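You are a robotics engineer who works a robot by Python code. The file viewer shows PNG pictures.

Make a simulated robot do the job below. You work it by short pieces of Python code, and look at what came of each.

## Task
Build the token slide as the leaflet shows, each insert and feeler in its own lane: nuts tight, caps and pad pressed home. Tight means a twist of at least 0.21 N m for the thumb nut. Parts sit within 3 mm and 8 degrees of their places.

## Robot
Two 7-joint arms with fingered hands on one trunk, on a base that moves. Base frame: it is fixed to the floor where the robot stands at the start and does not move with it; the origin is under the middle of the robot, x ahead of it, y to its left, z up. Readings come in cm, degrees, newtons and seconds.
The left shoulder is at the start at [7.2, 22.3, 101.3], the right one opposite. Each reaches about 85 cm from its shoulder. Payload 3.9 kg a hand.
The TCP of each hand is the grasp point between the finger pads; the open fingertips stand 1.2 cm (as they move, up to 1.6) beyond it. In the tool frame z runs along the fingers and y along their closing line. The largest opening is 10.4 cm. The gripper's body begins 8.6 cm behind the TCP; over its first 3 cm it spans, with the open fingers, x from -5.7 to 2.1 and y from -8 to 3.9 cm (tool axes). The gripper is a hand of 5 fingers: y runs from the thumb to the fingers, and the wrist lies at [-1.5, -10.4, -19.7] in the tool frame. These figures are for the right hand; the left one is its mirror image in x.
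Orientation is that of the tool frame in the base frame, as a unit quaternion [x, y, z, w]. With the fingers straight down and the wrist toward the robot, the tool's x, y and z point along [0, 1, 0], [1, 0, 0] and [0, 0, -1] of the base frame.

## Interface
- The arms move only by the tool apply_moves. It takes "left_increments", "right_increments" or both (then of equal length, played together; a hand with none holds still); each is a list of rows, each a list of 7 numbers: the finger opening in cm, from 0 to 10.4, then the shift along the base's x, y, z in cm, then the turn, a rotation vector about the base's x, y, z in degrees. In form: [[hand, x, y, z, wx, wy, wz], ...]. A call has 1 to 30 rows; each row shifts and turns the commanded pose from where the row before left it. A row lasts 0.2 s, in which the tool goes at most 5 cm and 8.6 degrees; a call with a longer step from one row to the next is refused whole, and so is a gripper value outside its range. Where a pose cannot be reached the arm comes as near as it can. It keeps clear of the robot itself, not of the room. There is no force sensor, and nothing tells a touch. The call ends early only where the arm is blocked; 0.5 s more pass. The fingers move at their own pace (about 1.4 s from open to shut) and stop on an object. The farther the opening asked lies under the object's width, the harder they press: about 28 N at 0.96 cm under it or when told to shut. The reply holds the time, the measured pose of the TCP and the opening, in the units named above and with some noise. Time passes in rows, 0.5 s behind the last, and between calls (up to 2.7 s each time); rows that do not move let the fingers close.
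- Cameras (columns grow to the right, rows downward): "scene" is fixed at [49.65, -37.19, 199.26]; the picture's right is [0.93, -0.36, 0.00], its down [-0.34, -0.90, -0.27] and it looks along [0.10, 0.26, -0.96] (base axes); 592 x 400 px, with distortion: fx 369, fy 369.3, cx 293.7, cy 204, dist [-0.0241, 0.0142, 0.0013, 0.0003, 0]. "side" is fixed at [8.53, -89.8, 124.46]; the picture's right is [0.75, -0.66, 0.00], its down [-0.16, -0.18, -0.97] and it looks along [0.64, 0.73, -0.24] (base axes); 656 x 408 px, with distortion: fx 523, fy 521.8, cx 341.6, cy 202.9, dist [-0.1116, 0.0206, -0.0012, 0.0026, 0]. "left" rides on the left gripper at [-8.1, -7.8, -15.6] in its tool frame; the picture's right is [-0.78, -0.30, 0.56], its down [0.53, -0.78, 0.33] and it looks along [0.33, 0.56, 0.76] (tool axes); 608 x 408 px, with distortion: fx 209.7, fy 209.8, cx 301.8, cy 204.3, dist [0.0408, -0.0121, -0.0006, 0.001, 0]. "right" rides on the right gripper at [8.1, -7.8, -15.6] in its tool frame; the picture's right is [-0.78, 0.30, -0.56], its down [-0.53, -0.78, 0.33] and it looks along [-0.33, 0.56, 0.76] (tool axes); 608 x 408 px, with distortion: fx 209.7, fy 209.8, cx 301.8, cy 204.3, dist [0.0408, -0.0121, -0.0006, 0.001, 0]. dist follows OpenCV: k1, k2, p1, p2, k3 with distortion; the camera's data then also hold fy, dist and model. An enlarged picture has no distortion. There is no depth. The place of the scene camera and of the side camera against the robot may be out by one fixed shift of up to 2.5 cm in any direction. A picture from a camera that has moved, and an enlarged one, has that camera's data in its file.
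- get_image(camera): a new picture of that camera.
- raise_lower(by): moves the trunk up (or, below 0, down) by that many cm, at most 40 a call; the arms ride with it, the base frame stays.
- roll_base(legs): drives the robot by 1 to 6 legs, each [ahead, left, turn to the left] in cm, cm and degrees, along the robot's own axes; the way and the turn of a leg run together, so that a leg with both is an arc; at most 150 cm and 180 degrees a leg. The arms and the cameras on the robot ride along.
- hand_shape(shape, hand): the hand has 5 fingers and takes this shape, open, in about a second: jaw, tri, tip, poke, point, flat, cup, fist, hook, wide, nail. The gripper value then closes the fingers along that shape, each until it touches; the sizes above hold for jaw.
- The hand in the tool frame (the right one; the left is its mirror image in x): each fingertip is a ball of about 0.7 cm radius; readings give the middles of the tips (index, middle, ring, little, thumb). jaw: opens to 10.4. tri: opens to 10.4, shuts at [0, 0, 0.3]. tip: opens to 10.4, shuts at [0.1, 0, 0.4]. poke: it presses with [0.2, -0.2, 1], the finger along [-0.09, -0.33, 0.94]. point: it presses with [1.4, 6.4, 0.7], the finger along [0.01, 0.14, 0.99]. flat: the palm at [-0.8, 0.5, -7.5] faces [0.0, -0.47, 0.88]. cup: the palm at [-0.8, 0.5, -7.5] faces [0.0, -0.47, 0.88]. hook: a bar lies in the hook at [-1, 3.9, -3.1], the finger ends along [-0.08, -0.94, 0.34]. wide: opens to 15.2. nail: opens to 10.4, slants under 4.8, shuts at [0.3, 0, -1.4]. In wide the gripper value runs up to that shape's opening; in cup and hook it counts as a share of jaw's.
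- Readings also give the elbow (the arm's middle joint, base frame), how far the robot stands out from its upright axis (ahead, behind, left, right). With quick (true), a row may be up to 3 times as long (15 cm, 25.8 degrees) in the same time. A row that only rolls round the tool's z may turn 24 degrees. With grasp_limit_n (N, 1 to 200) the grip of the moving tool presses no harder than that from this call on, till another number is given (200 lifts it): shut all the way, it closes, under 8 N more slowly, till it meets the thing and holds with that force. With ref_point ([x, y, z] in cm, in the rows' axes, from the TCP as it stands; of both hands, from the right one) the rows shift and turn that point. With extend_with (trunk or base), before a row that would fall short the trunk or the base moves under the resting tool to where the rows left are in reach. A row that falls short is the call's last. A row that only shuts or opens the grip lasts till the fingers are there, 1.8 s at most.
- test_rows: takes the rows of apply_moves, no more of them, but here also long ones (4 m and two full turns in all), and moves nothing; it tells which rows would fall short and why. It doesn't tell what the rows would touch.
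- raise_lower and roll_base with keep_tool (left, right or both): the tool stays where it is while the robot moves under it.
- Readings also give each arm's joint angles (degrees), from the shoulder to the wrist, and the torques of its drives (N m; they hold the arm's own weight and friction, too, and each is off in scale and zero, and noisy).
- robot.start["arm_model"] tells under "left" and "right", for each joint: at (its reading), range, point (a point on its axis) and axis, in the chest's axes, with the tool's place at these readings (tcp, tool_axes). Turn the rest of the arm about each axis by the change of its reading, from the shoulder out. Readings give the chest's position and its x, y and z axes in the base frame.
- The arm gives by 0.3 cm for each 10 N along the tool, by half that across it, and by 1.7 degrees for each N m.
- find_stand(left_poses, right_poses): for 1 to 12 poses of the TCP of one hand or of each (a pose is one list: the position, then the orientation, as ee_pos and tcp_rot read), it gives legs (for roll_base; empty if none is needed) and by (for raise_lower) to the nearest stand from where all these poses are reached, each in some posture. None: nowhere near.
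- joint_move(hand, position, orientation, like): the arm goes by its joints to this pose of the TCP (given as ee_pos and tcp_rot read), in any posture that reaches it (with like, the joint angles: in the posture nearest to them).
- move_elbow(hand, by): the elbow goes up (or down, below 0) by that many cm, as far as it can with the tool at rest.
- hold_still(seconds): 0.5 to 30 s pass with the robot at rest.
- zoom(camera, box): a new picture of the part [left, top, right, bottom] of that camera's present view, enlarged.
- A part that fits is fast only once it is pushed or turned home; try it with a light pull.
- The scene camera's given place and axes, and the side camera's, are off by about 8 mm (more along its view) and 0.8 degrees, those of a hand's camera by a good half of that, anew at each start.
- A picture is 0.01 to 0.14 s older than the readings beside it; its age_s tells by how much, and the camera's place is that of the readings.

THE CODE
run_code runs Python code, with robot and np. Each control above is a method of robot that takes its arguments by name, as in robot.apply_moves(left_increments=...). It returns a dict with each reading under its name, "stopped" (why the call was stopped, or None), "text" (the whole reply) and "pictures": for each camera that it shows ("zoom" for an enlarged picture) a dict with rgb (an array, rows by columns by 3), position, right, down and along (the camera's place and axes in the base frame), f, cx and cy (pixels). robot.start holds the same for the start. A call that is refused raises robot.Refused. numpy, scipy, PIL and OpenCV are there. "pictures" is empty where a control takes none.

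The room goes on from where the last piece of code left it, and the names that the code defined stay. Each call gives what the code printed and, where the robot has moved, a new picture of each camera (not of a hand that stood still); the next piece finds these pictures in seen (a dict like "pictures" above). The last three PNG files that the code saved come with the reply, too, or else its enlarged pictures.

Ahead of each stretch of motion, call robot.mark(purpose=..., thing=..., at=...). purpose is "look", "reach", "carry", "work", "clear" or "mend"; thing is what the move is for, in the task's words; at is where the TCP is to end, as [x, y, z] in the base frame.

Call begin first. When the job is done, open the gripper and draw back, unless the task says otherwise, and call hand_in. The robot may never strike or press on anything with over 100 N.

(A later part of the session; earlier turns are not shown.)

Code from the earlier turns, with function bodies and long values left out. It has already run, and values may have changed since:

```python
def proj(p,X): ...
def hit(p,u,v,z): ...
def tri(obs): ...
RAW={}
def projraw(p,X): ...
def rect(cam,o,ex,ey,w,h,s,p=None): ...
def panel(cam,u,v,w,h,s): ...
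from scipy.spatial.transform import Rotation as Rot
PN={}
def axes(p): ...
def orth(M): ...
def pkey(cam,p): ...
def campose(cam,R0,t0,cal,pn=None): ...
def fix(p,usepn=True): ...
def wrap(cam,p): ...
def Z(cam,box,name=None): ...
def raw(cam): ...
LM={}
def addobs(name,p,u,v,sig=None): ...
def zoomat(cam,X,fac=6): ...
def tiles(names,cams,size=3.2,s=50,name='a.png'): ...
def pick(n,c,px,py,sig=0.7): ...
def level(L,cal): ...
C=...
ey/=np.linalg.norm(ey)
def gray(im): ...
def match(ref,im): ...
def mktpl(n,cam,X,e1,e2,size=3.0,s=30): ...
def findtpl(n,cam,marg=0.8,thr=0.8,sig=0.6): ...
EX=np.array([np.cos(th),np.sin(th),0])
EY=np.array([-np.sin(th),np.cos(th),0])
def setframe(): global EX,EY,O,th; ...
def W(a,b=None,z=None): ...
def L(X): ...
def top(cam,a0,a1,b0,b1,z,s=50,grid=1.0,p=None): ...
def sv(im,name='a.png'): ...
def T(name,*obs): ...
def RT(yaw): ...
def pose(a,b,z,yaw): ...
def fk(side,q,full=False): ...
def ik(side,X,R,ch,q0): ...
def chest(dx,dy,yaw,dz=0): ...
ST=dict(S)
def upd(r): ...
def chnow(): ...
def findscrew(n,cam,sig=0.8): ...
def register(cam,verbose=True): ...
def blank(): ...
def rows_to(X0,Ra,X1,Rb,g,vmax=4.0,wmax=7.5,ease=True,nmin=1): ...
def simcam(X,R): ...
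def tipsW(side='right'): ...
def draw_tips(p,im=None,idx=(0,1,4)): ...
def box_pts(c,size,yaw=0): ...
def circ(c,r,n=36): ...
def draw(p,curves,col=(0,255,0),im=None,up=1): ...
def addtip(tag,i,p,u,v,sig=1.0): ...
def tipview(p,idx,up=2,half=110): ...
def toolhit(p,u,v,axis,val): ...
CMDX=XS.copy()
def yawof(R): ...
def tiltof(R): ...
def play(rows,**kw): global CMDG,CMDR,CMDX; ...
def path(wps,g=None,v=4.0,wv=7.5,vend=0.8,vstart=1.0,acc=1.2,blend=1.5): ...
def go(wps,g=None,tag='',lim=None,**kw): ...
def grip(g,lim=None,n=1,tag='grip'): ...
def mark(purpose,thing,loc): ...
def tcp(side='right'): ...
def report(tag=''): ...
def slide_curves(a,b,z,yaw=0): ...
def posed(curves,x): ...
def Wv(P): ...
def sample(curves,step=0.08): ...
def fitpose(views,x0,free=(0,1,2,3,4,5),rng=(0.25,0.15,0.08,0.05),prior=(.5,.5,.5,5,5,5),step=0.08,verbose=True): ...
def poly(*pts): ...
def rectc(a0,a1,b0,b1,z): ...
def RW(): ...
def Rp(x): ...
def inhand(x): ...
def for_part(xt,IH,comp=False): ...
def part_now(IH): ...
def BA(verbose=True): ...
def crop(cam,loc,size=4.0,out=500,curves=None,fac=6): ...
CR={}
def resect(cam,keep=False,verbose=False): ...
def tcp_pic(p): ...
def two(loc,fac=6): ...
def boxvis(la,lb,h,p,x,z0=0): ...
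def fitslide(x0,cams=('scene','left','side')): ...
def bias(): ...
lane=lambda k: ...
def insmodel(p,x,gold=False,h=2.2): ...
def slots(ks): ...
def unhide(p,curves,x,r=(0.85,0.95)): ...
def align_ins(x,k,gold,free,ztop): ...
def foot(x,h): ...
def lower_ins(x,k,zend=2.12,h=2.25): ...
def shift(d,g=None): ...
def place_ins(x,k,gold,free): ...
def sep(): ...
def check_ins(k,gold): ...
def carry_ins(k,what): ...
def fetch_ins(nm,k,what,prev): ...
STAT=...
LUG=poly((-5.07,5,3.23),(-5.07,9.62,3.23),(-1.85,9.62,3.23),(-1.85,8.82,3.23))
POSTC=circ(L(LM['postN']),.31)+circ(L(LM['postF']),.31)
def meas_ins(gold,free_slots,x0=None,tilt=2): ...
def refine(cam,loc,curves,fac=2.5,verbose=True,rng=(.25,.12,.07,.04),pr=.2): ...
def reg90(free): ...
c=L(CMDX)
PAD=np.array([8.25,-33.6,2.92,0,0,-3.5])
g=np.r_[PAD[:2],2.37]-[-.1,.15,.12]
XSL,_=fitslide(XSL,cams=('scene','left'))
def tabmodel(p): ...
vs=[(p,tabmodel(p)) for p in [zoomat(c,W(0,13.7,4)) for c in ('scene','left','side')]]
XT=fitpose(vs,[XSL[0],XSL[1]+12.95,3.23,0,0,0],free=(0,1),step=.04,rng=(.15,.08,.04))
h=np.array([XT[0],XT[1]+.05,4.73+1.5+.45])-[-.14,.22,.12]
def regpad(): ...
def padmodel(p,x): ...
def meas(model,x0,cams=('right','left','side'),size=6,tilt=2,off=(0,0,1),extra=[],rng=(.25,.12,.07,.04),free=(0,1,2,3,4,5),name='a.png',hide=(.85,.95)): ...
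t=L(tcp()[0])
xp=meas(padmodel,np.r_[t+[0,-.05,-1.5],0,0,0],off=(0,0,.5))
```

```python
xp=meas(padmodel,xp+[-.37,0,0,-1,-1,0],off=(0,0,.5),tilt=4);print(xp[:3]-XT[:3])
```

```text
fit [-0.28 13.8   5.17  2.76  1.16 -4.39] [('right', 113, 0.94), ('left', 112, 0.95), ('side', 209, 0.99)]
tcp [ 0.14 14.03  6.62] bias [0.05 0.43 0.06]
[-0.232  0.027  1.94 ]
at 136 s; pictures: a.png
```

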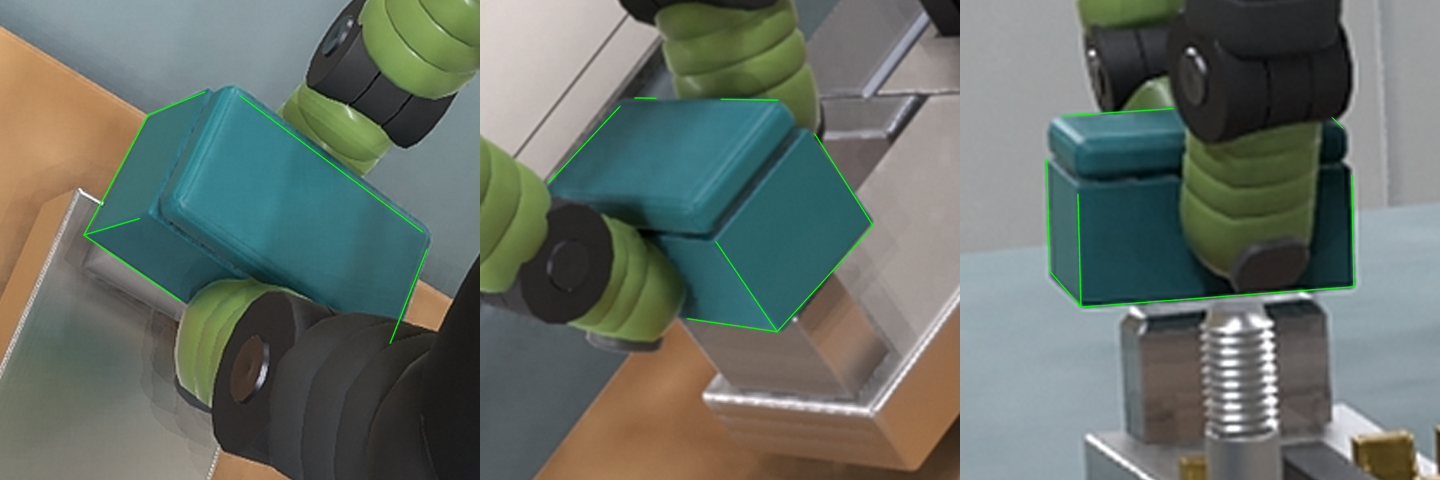

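```python
IH=inhand(xp)
go([for_part((XT[0],XT[1],4.98,0,0,0),IH,comp=True)],v=1.3,vstart=1.3,vend=1.3)
regpad();xp=meas(padmodel,np.array([XT[0],XT[1],4.98,0,0,0]),off=(0,0,.5));print(xp[:3]-XT[:3])
```

```text
t 136.3 tcp [ 0.14 14.1   6.36] err [-0.14  0.42 -0.01] yaw 94.7 tilt [-1.  3.] grip 0.85 q [89, 0, -86, 60, 97, -60, -23]
refine right [ 0.001  0.02  -0.193]
refine left [-0.003  0.011 -0.009]
fit [-0.09 13.8   5.07 -0.65  0.03  4.41] [('right', 80, 0.91), ('left', 126, 0.94), ('side', 188, 0.94)]
tcp [ 0.17 14.11  6.63] bias [-0.11  0.43  0.27]
[-0.047  0.025  1.839]
at 136 s; pictures: scene, right, side, a.png
```

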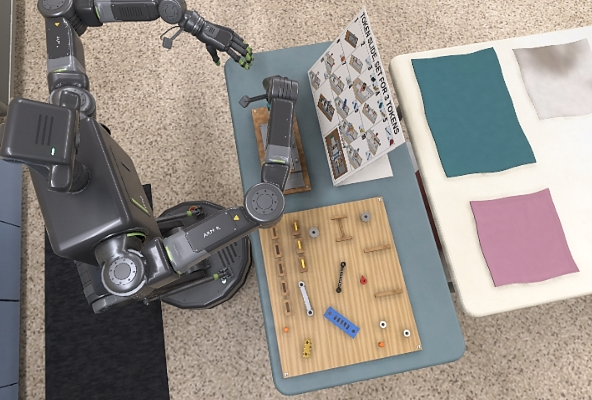

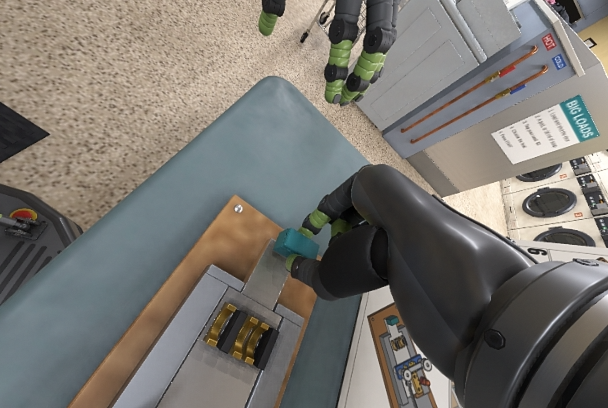

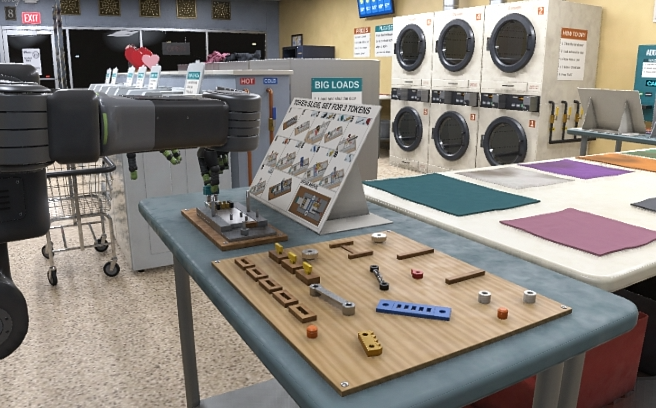

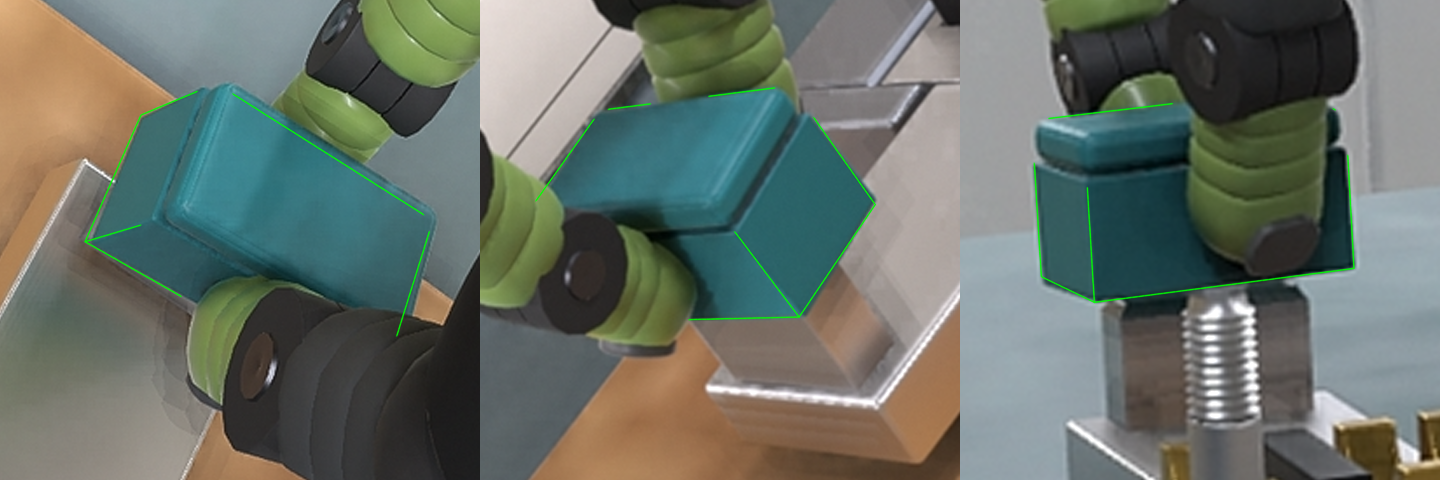

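```python
print(ST['right_fingertips'])
IH=inhand(xp)
go([for_part((XT[0],XT[1],4.95,0,0,0.3),IH,comp=True)],v=1.3,vstart=1.3,vend=1.3);print(ST['right_fingertips'])
regpad();xp=meas(padmodel,np.array([XT[0],XT[1],4.98,0,0,0]),off=(0,0,.5));print(xp[:3]-XT[:3])
```

```text
[[0.24, 1.1, 0.34], [-0.74, -0.17, -5.88], [-2.54, -0.41, -6.49], [-3.67, -0.62, -7.03], [0.12, -1.65, 0.28]]
 t 136.7 tcp [ 0.3  13.99  6.3 ] err [-0.04  0.37  0.06] yaw 90.5 tilt [-1.   2.1] grip 0.85 q [89, 2, -87, 64, 94, -57, -16]
[[0.24, 1.1, 0.34], [-0.74, -0.17, -5.88], [-2.54, -0.41, -6.49], [-3.67, -0.62, -7.03], [0.12, -1.65, 0.28]]
refine right [-0.142 -0.017 -0.136]
refine left [-0.001  0.018 -0.013]
fit [-0.07 13.72  4.96 -1.87 -0.32  1.81] [('right', 52, 0.77), ('left', 157, 0.97), ('side', 174, 0.89)]
tcp [ 0.32 13.95  6.4 ] bias [-0.03  0.33  0.15]
[-0.023 -0.058  1.732]
at 137 s; pictures: scene, right, side, a.png
```

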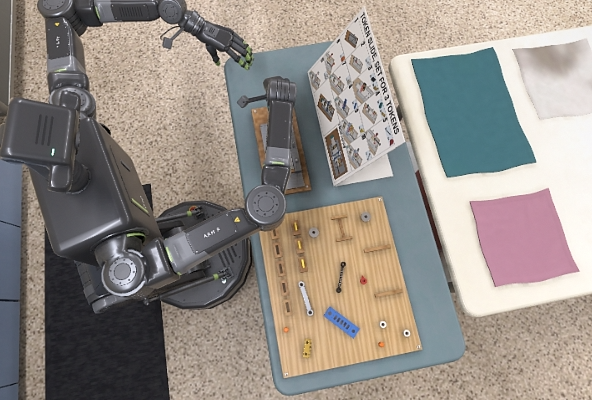

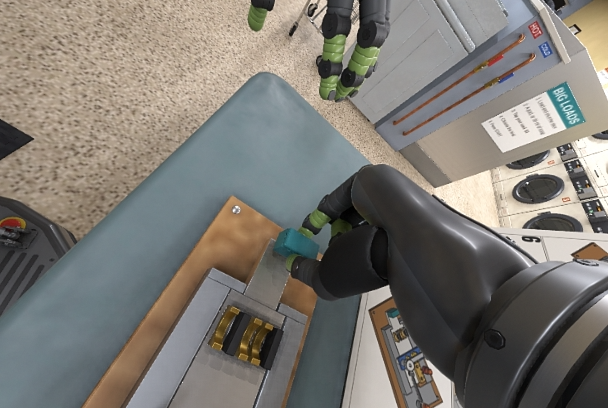

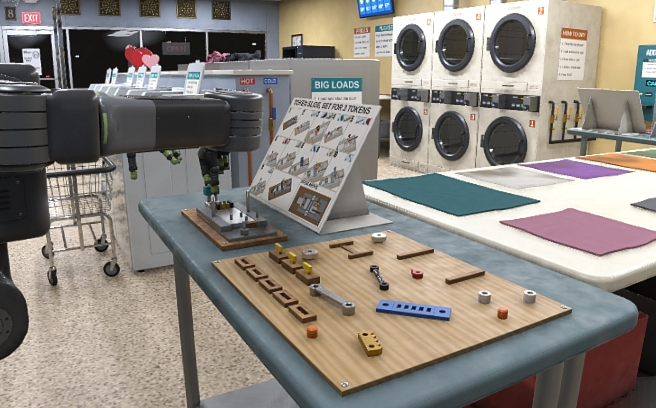

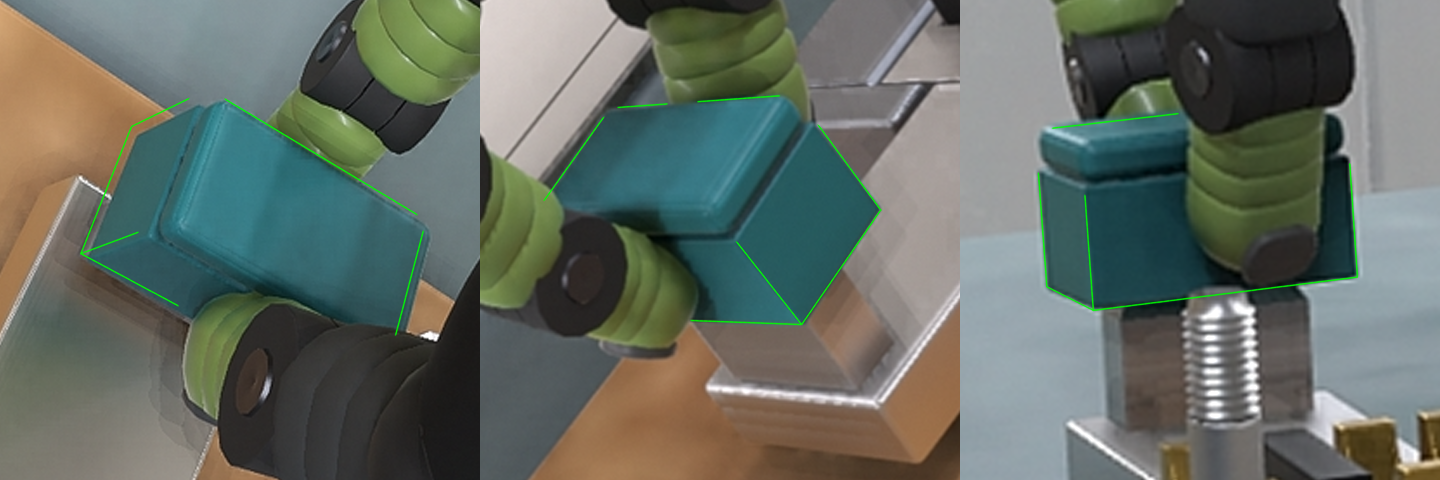

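```python
mark('work','pad',L(CMDX)-[0,0,1.7])
d=RW()@np.array([-0.02,0.05,-.15])
play([[0]+[float(v) for v in np.r_[d,EX*1.0]]]+[[0,0,0,-.2,0,0,0]]*4);report()
regpad();xp=meas(padmodel,np.array([XT[0],XT[1],4.02,0,0,0]),off=(0,0,.5));print(xp[:3]-XT[:3],ST['right_fingertips'])
sv(crop('side',(0,0,4),16,700),'b.png')
```

```text
t 138.0 tcp [ 0.13 14.13  5.18] err [-0.19  0.46 -0.12] yaw 90.5 tilt [-1.1  1.4] grip 0.84 q [88, 2, -87, 64, 93, -56, -16]
refine right [ 0.029  0.12  -0.322]
refine left [-0.001  0.018 -0.012]
fit [-0.11 13.74  4.03 -1.63 -1.19  1.38] [('right', 112, 0.9), ('left', 180, 0.99), ('side', 193, 0.91)]
tcp [ 0.12 14.02  5.51] bias [-0.2   0.35  0.21]
[-0.066 -0.032  0.801] [[0.24, 1.1, 0.34], [-0.74, -0.17, -5.88], [-2.54, -0.41, -6.49], [-3.67, -0.62, -7.03], [0.04, -1.59, 0.3]]
at 138 s; pictures: scene, right, side, a.png, b.png
```

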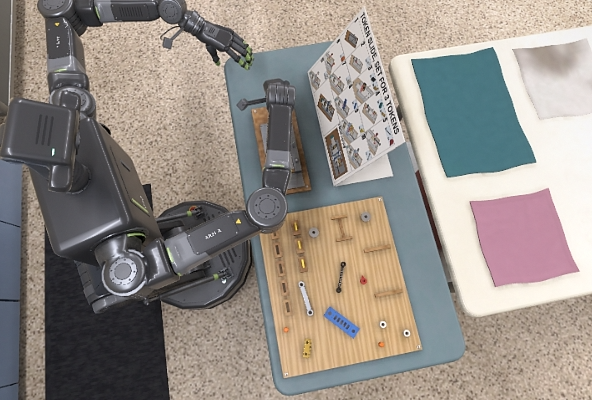

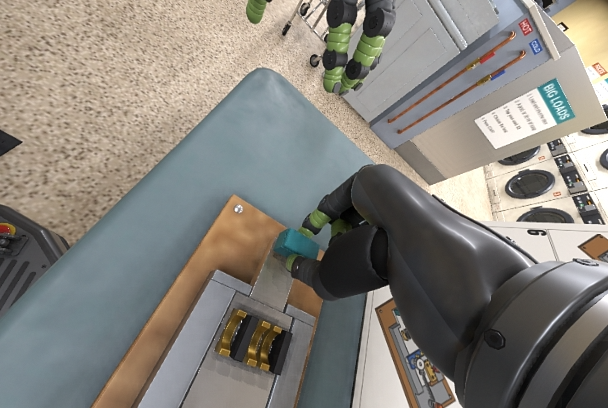

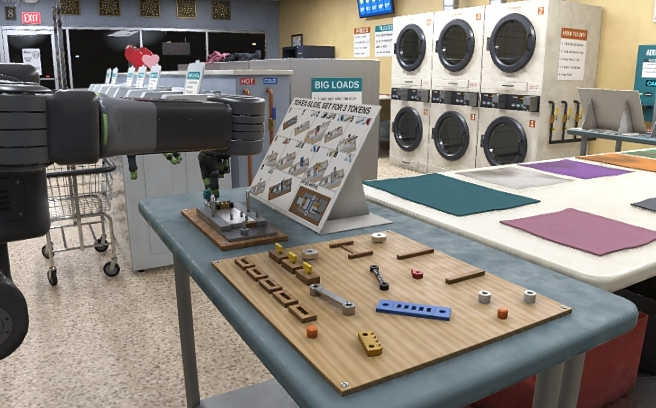

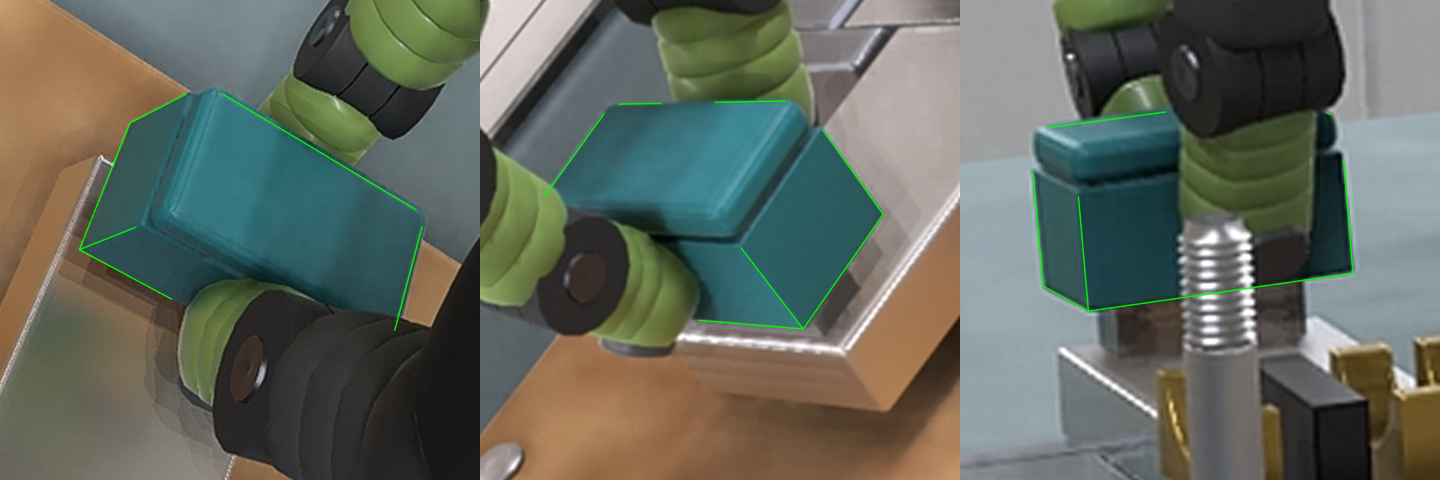

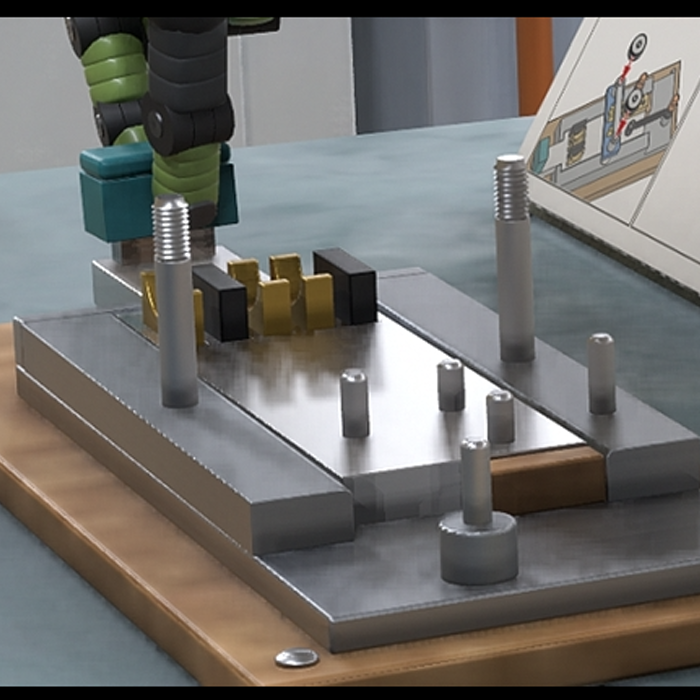

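```python
def slide_end():
    raw('side');p=zoomat('side',W(0,-5,3))
    m=poly((-2.7,-8,0),(-1.9,-8,0))+poly((-.6,-8,0),(2.7,-8,0))+poly((2.8,-7.5,0),(2.8,-4,0))
    return fitpose([(p,m)],XSL,free=(2,),rng=(.3,.15,.06),verbose=False)[2]
print(slide_end())
d=RW()@np.array([0.04,0.02,-.2])
play([[0]+[float(v) for v in np.r_[d,EX*.8+EY*.8]]]+[[0,0,0,-.2,0,0,0]]*2);report()
regpad();xp=meas(padmodel,np.array([XT[0],XT[1],3.45,0,0,0]),off=(0,0,.5));print(xp[:3]-XT[:3],ST['right_fingertips'],slide_end())
sv(crop('side',(0,0,4),16,600),'b.png')
```

```text
3.2332936332444113
 t 138.9 tcp [ 0.25 13.89  4.68] err [-0.11  0.2  -0.01] yaw 90.6 tilt [-0.2  0.4] grip 0.85 q [88, 3, -88, 64, 95, -54, -17]
refine right [ 0.005  0.04  -0.143]
refine left [-0.     0.012 -0.012]
fit [-0.13 13.73  3.4   0.34  0.98  0.37] [('right', 123, 0.93), ('left', 171, 0.99), ('side', 178, 0.82)]
tcp [ 0.19 13.96  4.88] bias [-0.18  0.28  0.18]
[-0.082 -0.046  0.165] [[0.24, 1.1, 0.34], [-0.74, -0.17, -5.88], [-2.54, -0.41, -6.49], [-3.67, -0.62, -7.03], [0.2, -1.58, 0.31]] 3.2408576620394762
at 139 s; pictures: scene, right, side, a.png, b.png
```

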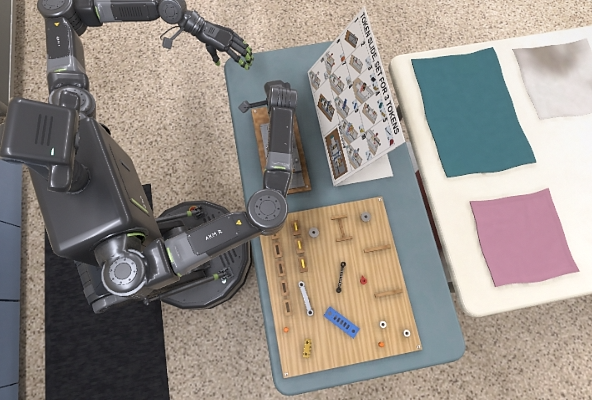

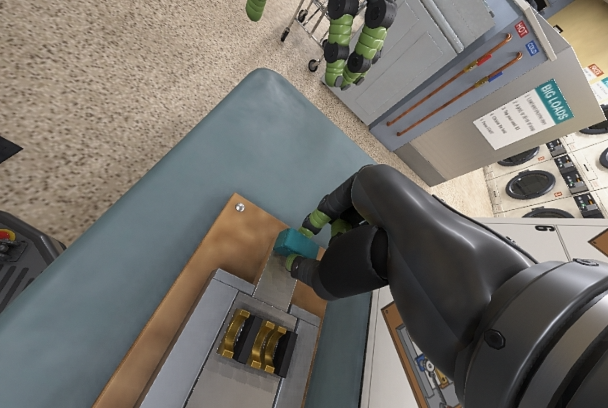

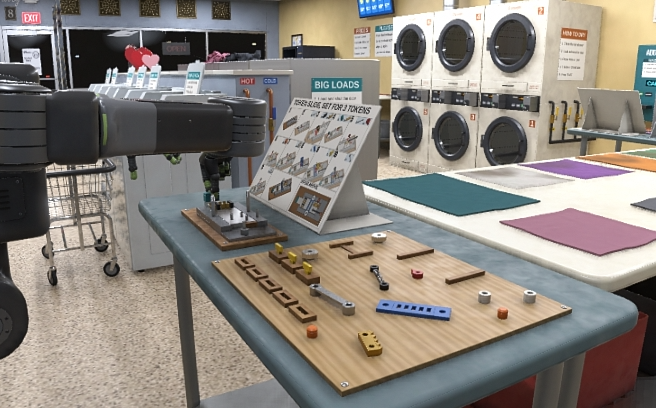

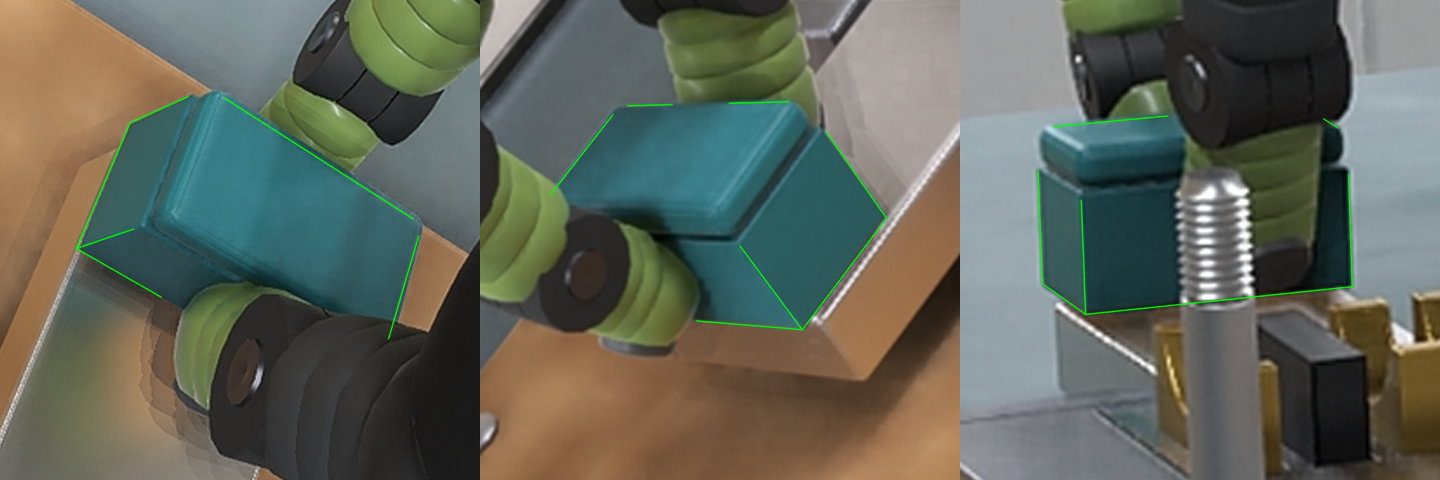

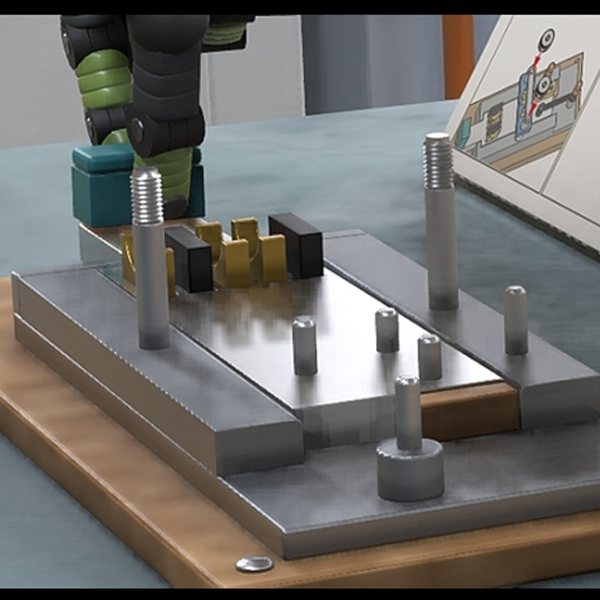

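```python
play([[0,0,0,-.1,0,0,0]]*2);report()
regpad();xp=meas(padmodel,np.array([XT[0],XT[1],3.25,0,0,0]),off=(0,0,.5));print(xp[:3]-XT[:3],ST['right_fingertips'],slide_end(),ST['right_joint torques'])
sv(crop('side',(0,0,4),16,600),'b.png')
```

```text
t 139.6 tcp [ 0.28 13.91  4.69] err [-0.09  0.22  0.2 ] yaw 90.6 tilt [-0.3  0.3] grip 0.85 q [88, 3, -88, 64, 95, -54, -17]
refine right [ 0.002  0.013 -0.076]
refine left [-0.003  0.007 -0.012]
fit [-0.11 13.72  3.34  0.77 -0.02 -0.31] [('right', 138, 0.94), ('left', 137, 0.99), ('side', 188, 0.91)]
tcp [ 0.2  13.96  4.79] bias [-0.16  0.27  0.3 ]
[-0.061 -0.06   0.11 ] [[0.24, 1.1, 0.34], [-0.74, -0.17, -5.88], [-2.54, -0.41, -6.49], [-3.67, -0.62, -7.03], [0.2, -1.58, 0.31]] 3.236691916457432 [15.78, 0.84, 5.9, 0.49, 0.2, 0.14, 0.04]
at 140 s; pictures: scene, side, a.png, b.png
```

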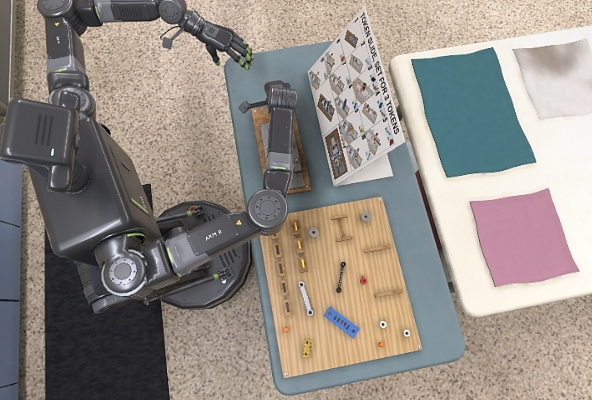

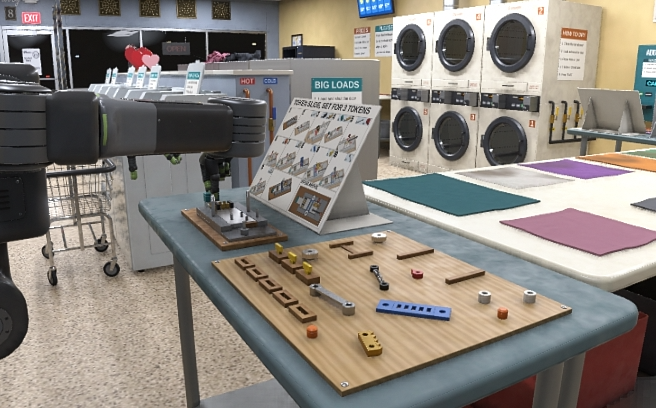

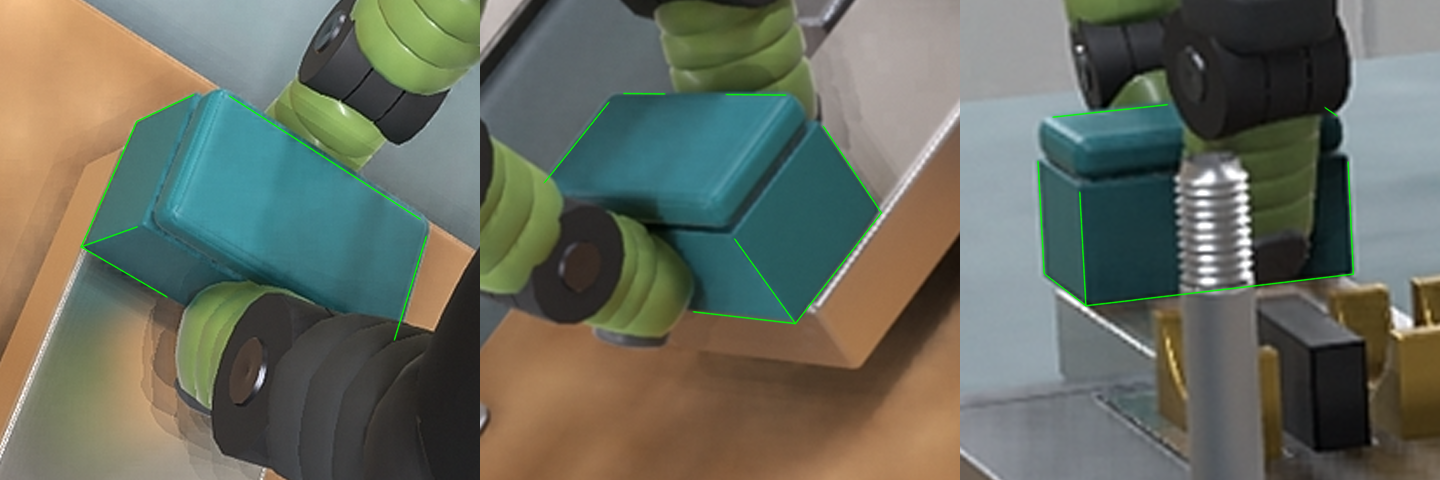

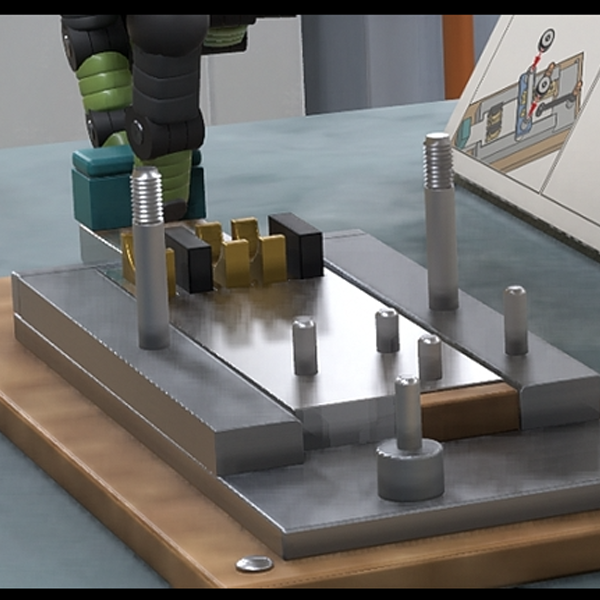

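```python
play([[0,0,0,-.1,0,0,0]]*2);report()
regpad();xp=meas(padmodel,np.array([XT[0],XT[1],3.25,0,0,0]),off=(0,0,.5));print(xp[:3]-XT[:3],ST['right_fingertips'],slide_end(),ST['right_joint torques'])
sv(crop('side',(0,0,4),16,600),'b.png')
```

```text
t 140.2 tcp [ 0.16 13.95  4.5 ] err [-0.2   0.26  0.2 ] yaw 90.5 tilt [-0.4  0.1] grip 0.85 q [88, 3, -88, 64, 95, -54, -17]
refine right [ 0.004  0.085 -0.261]
refine left [-0.001  0.013 -0.009]
fit [-0.09 13.75  3.34  0.9   0.16 -0.08] [('right', 102, 0.86), ('left', 175, 1.0), ('side', 194, 0.87)]
tcp [ 0.23 13.96  4.81] bias [-0.13  0.27  0.52]
[-0.046 -0.031  0.111] [[0.24, 1.1, 0.34], [-0.74, -0.17, -5.88], [-2.54, -0.41, -6.49], [-3.67, -0.62, -7.03], [0.2, -1.58, 0.31]] 3.312192108444075 [14.6, -0.29, 4.49, 0.5, 0.08, -0.17, 0.02]
at 140 s; pictures: scene, side, a.png, b.png
```

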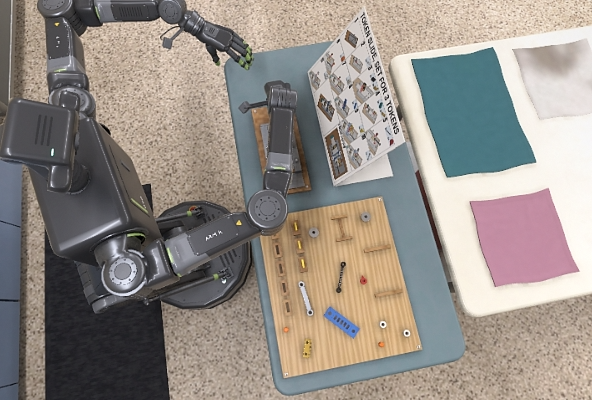

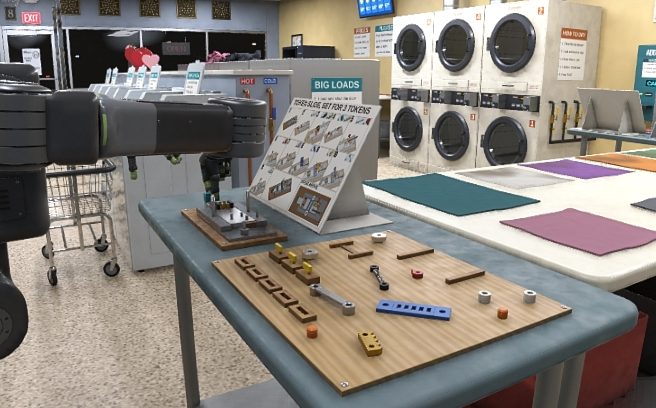

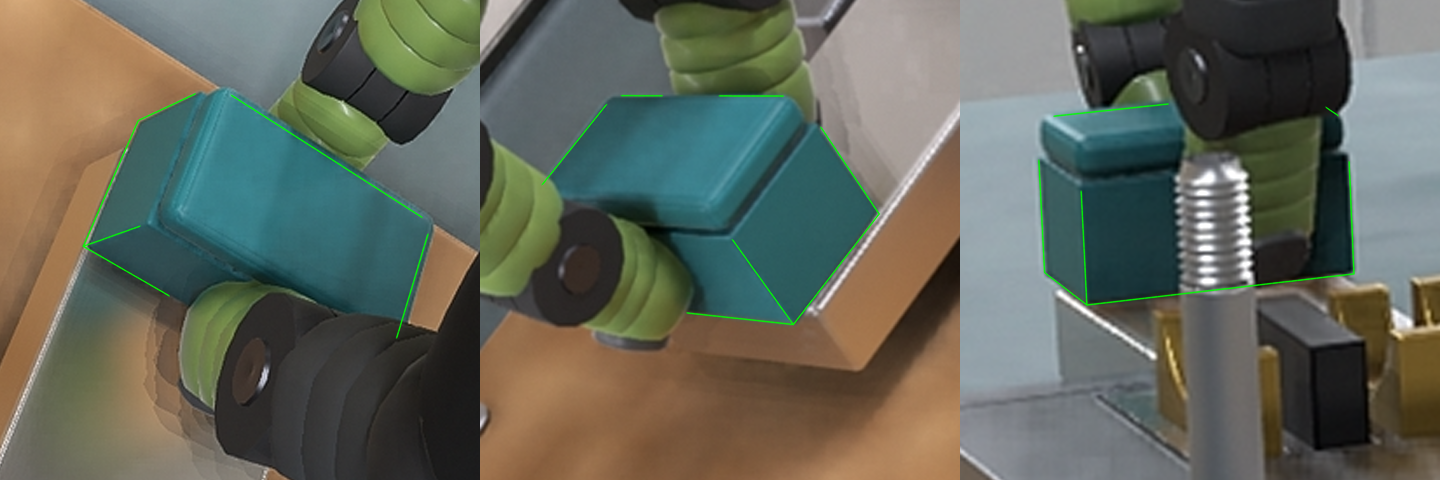

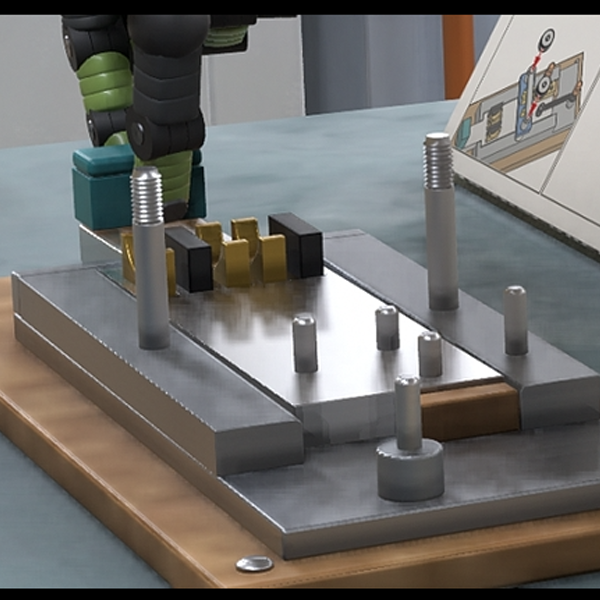

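```python
def tongue_z():
    p=zoomat('left',W(0,12,3))
    m=poly((-1.65,13.5,-1.2),(-1.65,10,-1.2))+poly((-1.65,13.5,-1.2),(1.0,13.5,-1.2))
    return fitpose([(p,m)],XSL,free=(2,),rng=(.3,.15,.06),verbose=False)[2]
print('tongue',tongue_z())
play([[0,0,0,.25,0,0,0]]*3);report()
regpad();xp=meas(padmodel,np.array([XT[0],XT[1],3.65,0,0,0]),off=(0,0,.5));print(xp[:3]-XT[:3],ST['right_fingertips'],slide_end(),'tongue',tongue_z(),ST['right_joint torques'])
```

```text
tongue 3.2151146574748712
 t 141.2 tcp [ 0.35 13.95  4.89] err [-0.02  0.26 -0.15] yaw 90.6 tilt [-0.3  0.3] grip 0.85 q [88, 3, -88, 65, 95, -54, -17]
refine right [ 0.012  0.031 -0.07 ]
refine left [-0.001  0.005 -0.012]
fit [-0.1  13.67  3.5   0.26  0.28 -0.21] [('right', 160, 0.99), ('left', 161, 0.99), ('side', 148, 0.82)]
tcp [ 0.2  13.89  4.93] bias [-0.16  0.2  -0.11]
[-0.053 -0.103  0.274] [[0.24, 1.1, 0.34], [-0.74, -0.17, -5.88], [-2.54, -0.41, -6.49], [-3.67, -0.62, -7.03], [0.2, -1.58, 0.31]] 3.2117854079677257 tongue 3.3643903308645067 [19.27, -0.16, 7.93, 0.67, 0.53, 0.23, 0.08]
at 141 s; pictures: scene, side, a.png
```

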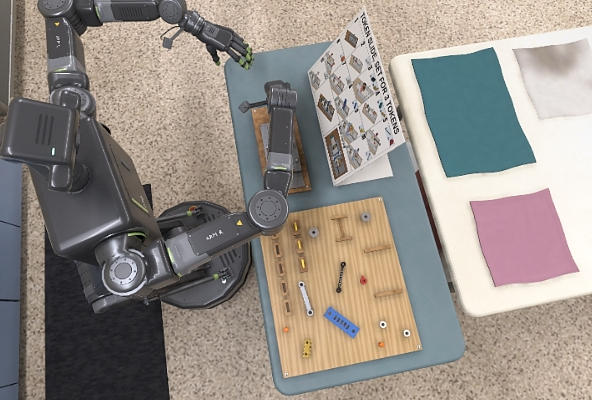

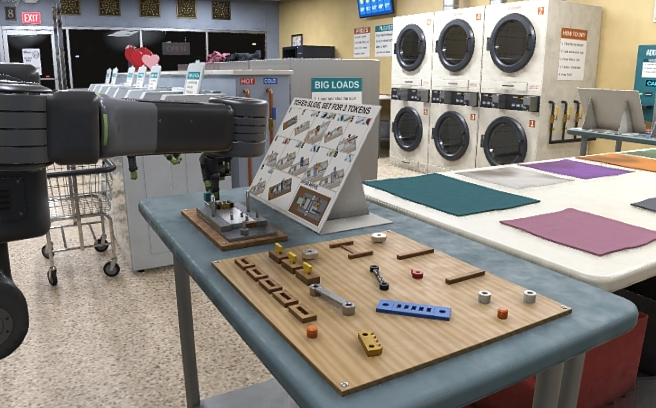

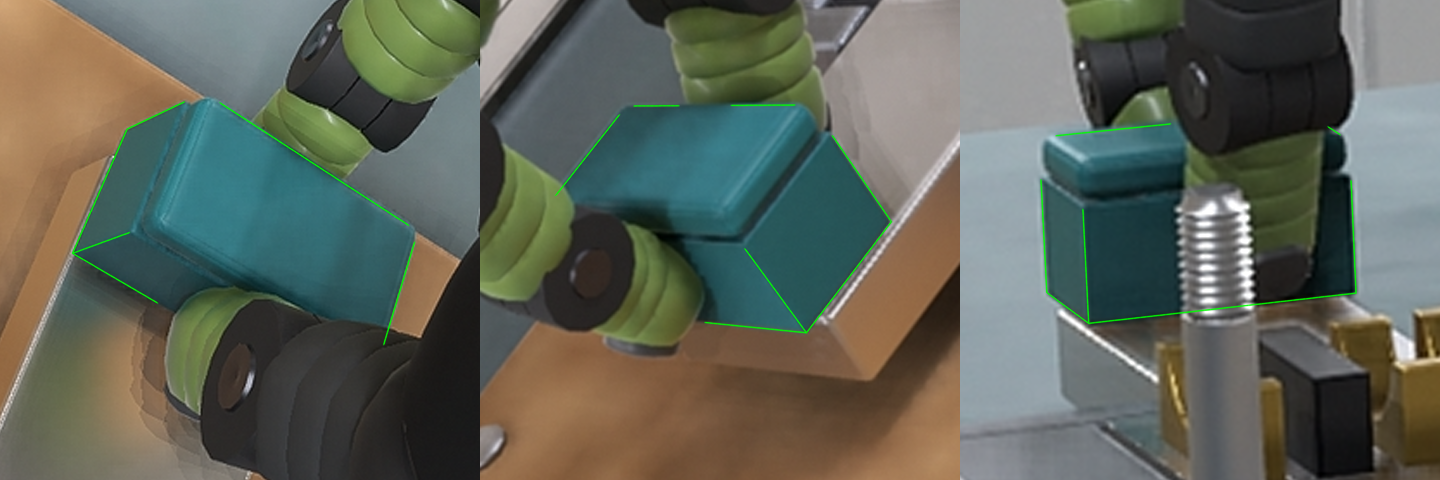

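```python
play([[0,0,0,-.2,0,0,0]]*2)
for z0 in (4.73,4.85):
    x=fitpose([(p,rectc(-1.05,1.05,-.25,.25,0)) for p,m in vs],[XT[0],XT[1],z0,0,0,0],free=(2,),rng=(.1,.05),step=.03)
ims=[]
for p,m in vs[1:]:
    im=draw(p,posed(rectc(-1.05,1.05,-.25,.25,0),x),up=3);q=(proj(p,W(XT[0],XT[1],4.2))*3).astype(int);ims.append(im[max(0,q[1]-220):q[1]+220,q[0]-260:q[0]+260])
sv(np.hstack(ims),'a.png')
ex=(C[1]-C[0]+C[2]-C[3]);ex/=np.linalg.norm(ex)
o=LM['L7']-ex*11.5-ey*1;raw('left')
sv(np.hstack([rect('left',LM['L7']-ex*11.5+ey*0,ex,ey,4,4,130),rect('left',LM['L7']-ex*3.8+ey*0,ex,ey,4,4,130)]),'b.png')
```

```text
fit [-0.05 13.78  4.72  0.    0.    0.  ] [('scene', 119, 0.15), ('left', 80, 0.89), ('side', 79, 0.63)]
fit [-0.05 13.78  4.85  0.    0.    0.  ] [('scene', 70, 0.0), ('left', 101, 0.95), ('side', 122, 0.79)]
at 142 s; pictures: scene, side, a.png, b.png
```

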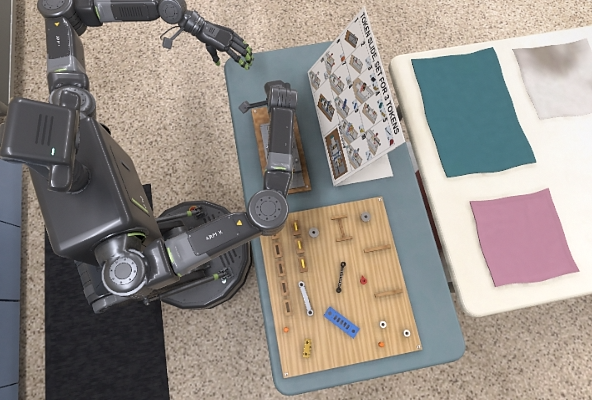

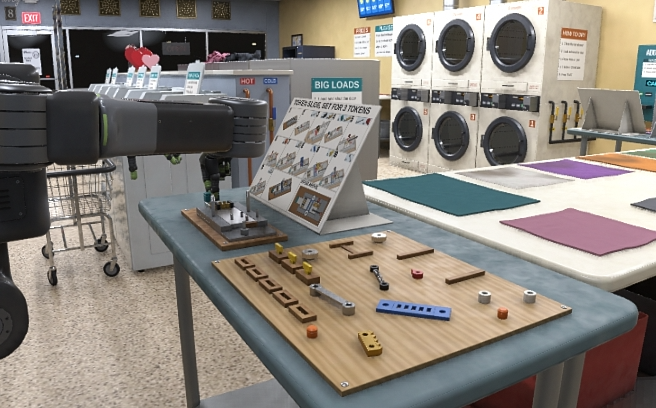

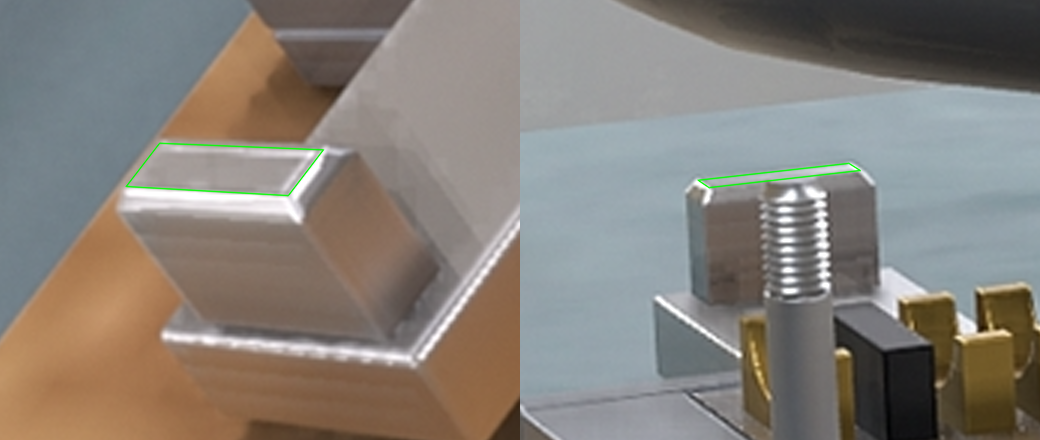

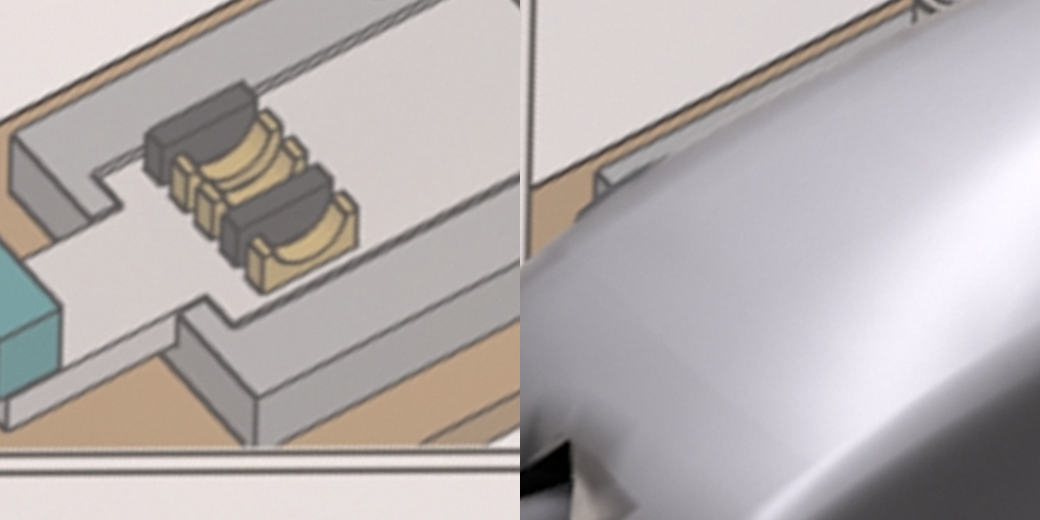

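```python
c=L(CMDX);mark('clear','pad',c+[0,0,3])
play([[3.0,0,0,0,0,0,0]])
RK=np.array([-3.33,-58.8,1.75,0,0,-18.6])
def rackmodel(p=None,x=None,h=0.9):
    cs=poly((.7,-2.4,0),(-.7,-2.4,0),(-.7,2.4,0),(.7,2.4,0))+circ((0,1.5,0),.36)+circ((0,-1.5,0),.36)
    pts=[(.7,-2.4,0)]
    for k in range(5): pts+=[(1.2,-2.0+k*1.0,0),(.7,-1.5+k*1.0 if k<4 else 2.4,0)]
    cs+=poly(*pts)
    if p is not None:
        R=Rot.from_euler('xyz',x[3:],degrees=True).as_matrix();c=R.T@(L(p['position'])-np.array(x[:3]));sb=np.sign(c[1])
        if c[0]<-.7: cs+=poly((-.7,-2.4,0),(-.7,-2.4,-h),(-.7,2.4,-h),(-.7,2.4,0))
        if abs(c[1])>2.4: cs+=poly((-.7,sb*2.4,-h),(.7,sb*2.4,-h))
    return cs
raw('scene');raw('side')
RK=fitpose([(p,rackmodel()) for p in two(RK[:3])],RK,free=(0,1,2,5),rng=(.1,.05),step=.04)
yw=90+RK[5];g=np.r_[RK[:2],2.0]-[-.15,.2,.12]
mark('reach','rack',g)
rows=path([(np.r_[c[:2],10.8],90,3.0),((-1,-5,11.5),88,6.0),(np.r_[g[:2],8.0],yw,6.0),(g+[0,0,1.6],yw,6.0)],blend=2.5,vend=.8)
print(robot.test_rows(right_increments=rows)['text'])
play(rows);report('over rack')
def regpart(model,x,zbias=.12,size=6,name='a.png'):
    raw('right');k=RAW['right']['key'];PN.pop(k,None);fix(RAW['right'])
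    dz=L(CMDX)[2]+zbias-L(tcp()[0])[2];PN[k]=np.r_[0,0,dz*.7,0,0,0];fix(RAW['right'])
    p=zoomat('right',W(x[:3]),min(6,6*3.5/size));m=unhide(p,model(p,x),x)
    y=fitpose([(p,m)],x,free=(0,1),rng=(.3,.15,.07,.04),step=.04)
    PN[k][:3]-=RW()@(y[:3]-x[:3]);fix(RAW['right'])
    raw('side')
    sv(np.hstack([crop('right',x[:3],size+2,480,posed(m,x),fac=min(6,6*3.5/size)),draw_tips(dict(CR['side']) if crop('side',np.array(x[:3])+[0,0,1],size+3,480) is not None else None,idx=(0,4))]),name)
    print('tcp',L(tcp()[0]).round(2),'bias',bias().round(2),ST['right_fingertips'][0],ST['right_fingertips'][4]);return bias()
B=regpart(rackmodel,RK)
```

```text
fit [ -3.34 -58.8    1.74   0.     0.   -18.49] [('scene', 336, 0.76), ('side', 345, 0.97)]
every row is in reach
right fingertips at the last pose, as now bent (base frame): [[50.8, -47.3, 93.0], [50.3, -49.9, 98.2], [51.6, -51.0, 99.0], [52.5, -51.7, 99.8], [48.7, -51.2, 93.1]]
over rack t 149.3 tcp [ -3.39 -58.69   3.69] err [-0.19  0.3   0.21] yaw 71.4 tilt [-0.2 -0.1] grip 5.86 q [83, 103, -91, 88, 129, -71, -81]
fit [ -3.09 -58.6    1.74   0.     0.   -18.49] [('right', 392, 0.95)]
tcp [ -3.64 -58.89   3.63] bias [-0.44  0.11  0.15] [0.02, 3.66, 0.4] [0.03, -3.8, 0.31]
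at 149 s; pictures: scene, right, side, a.png
```

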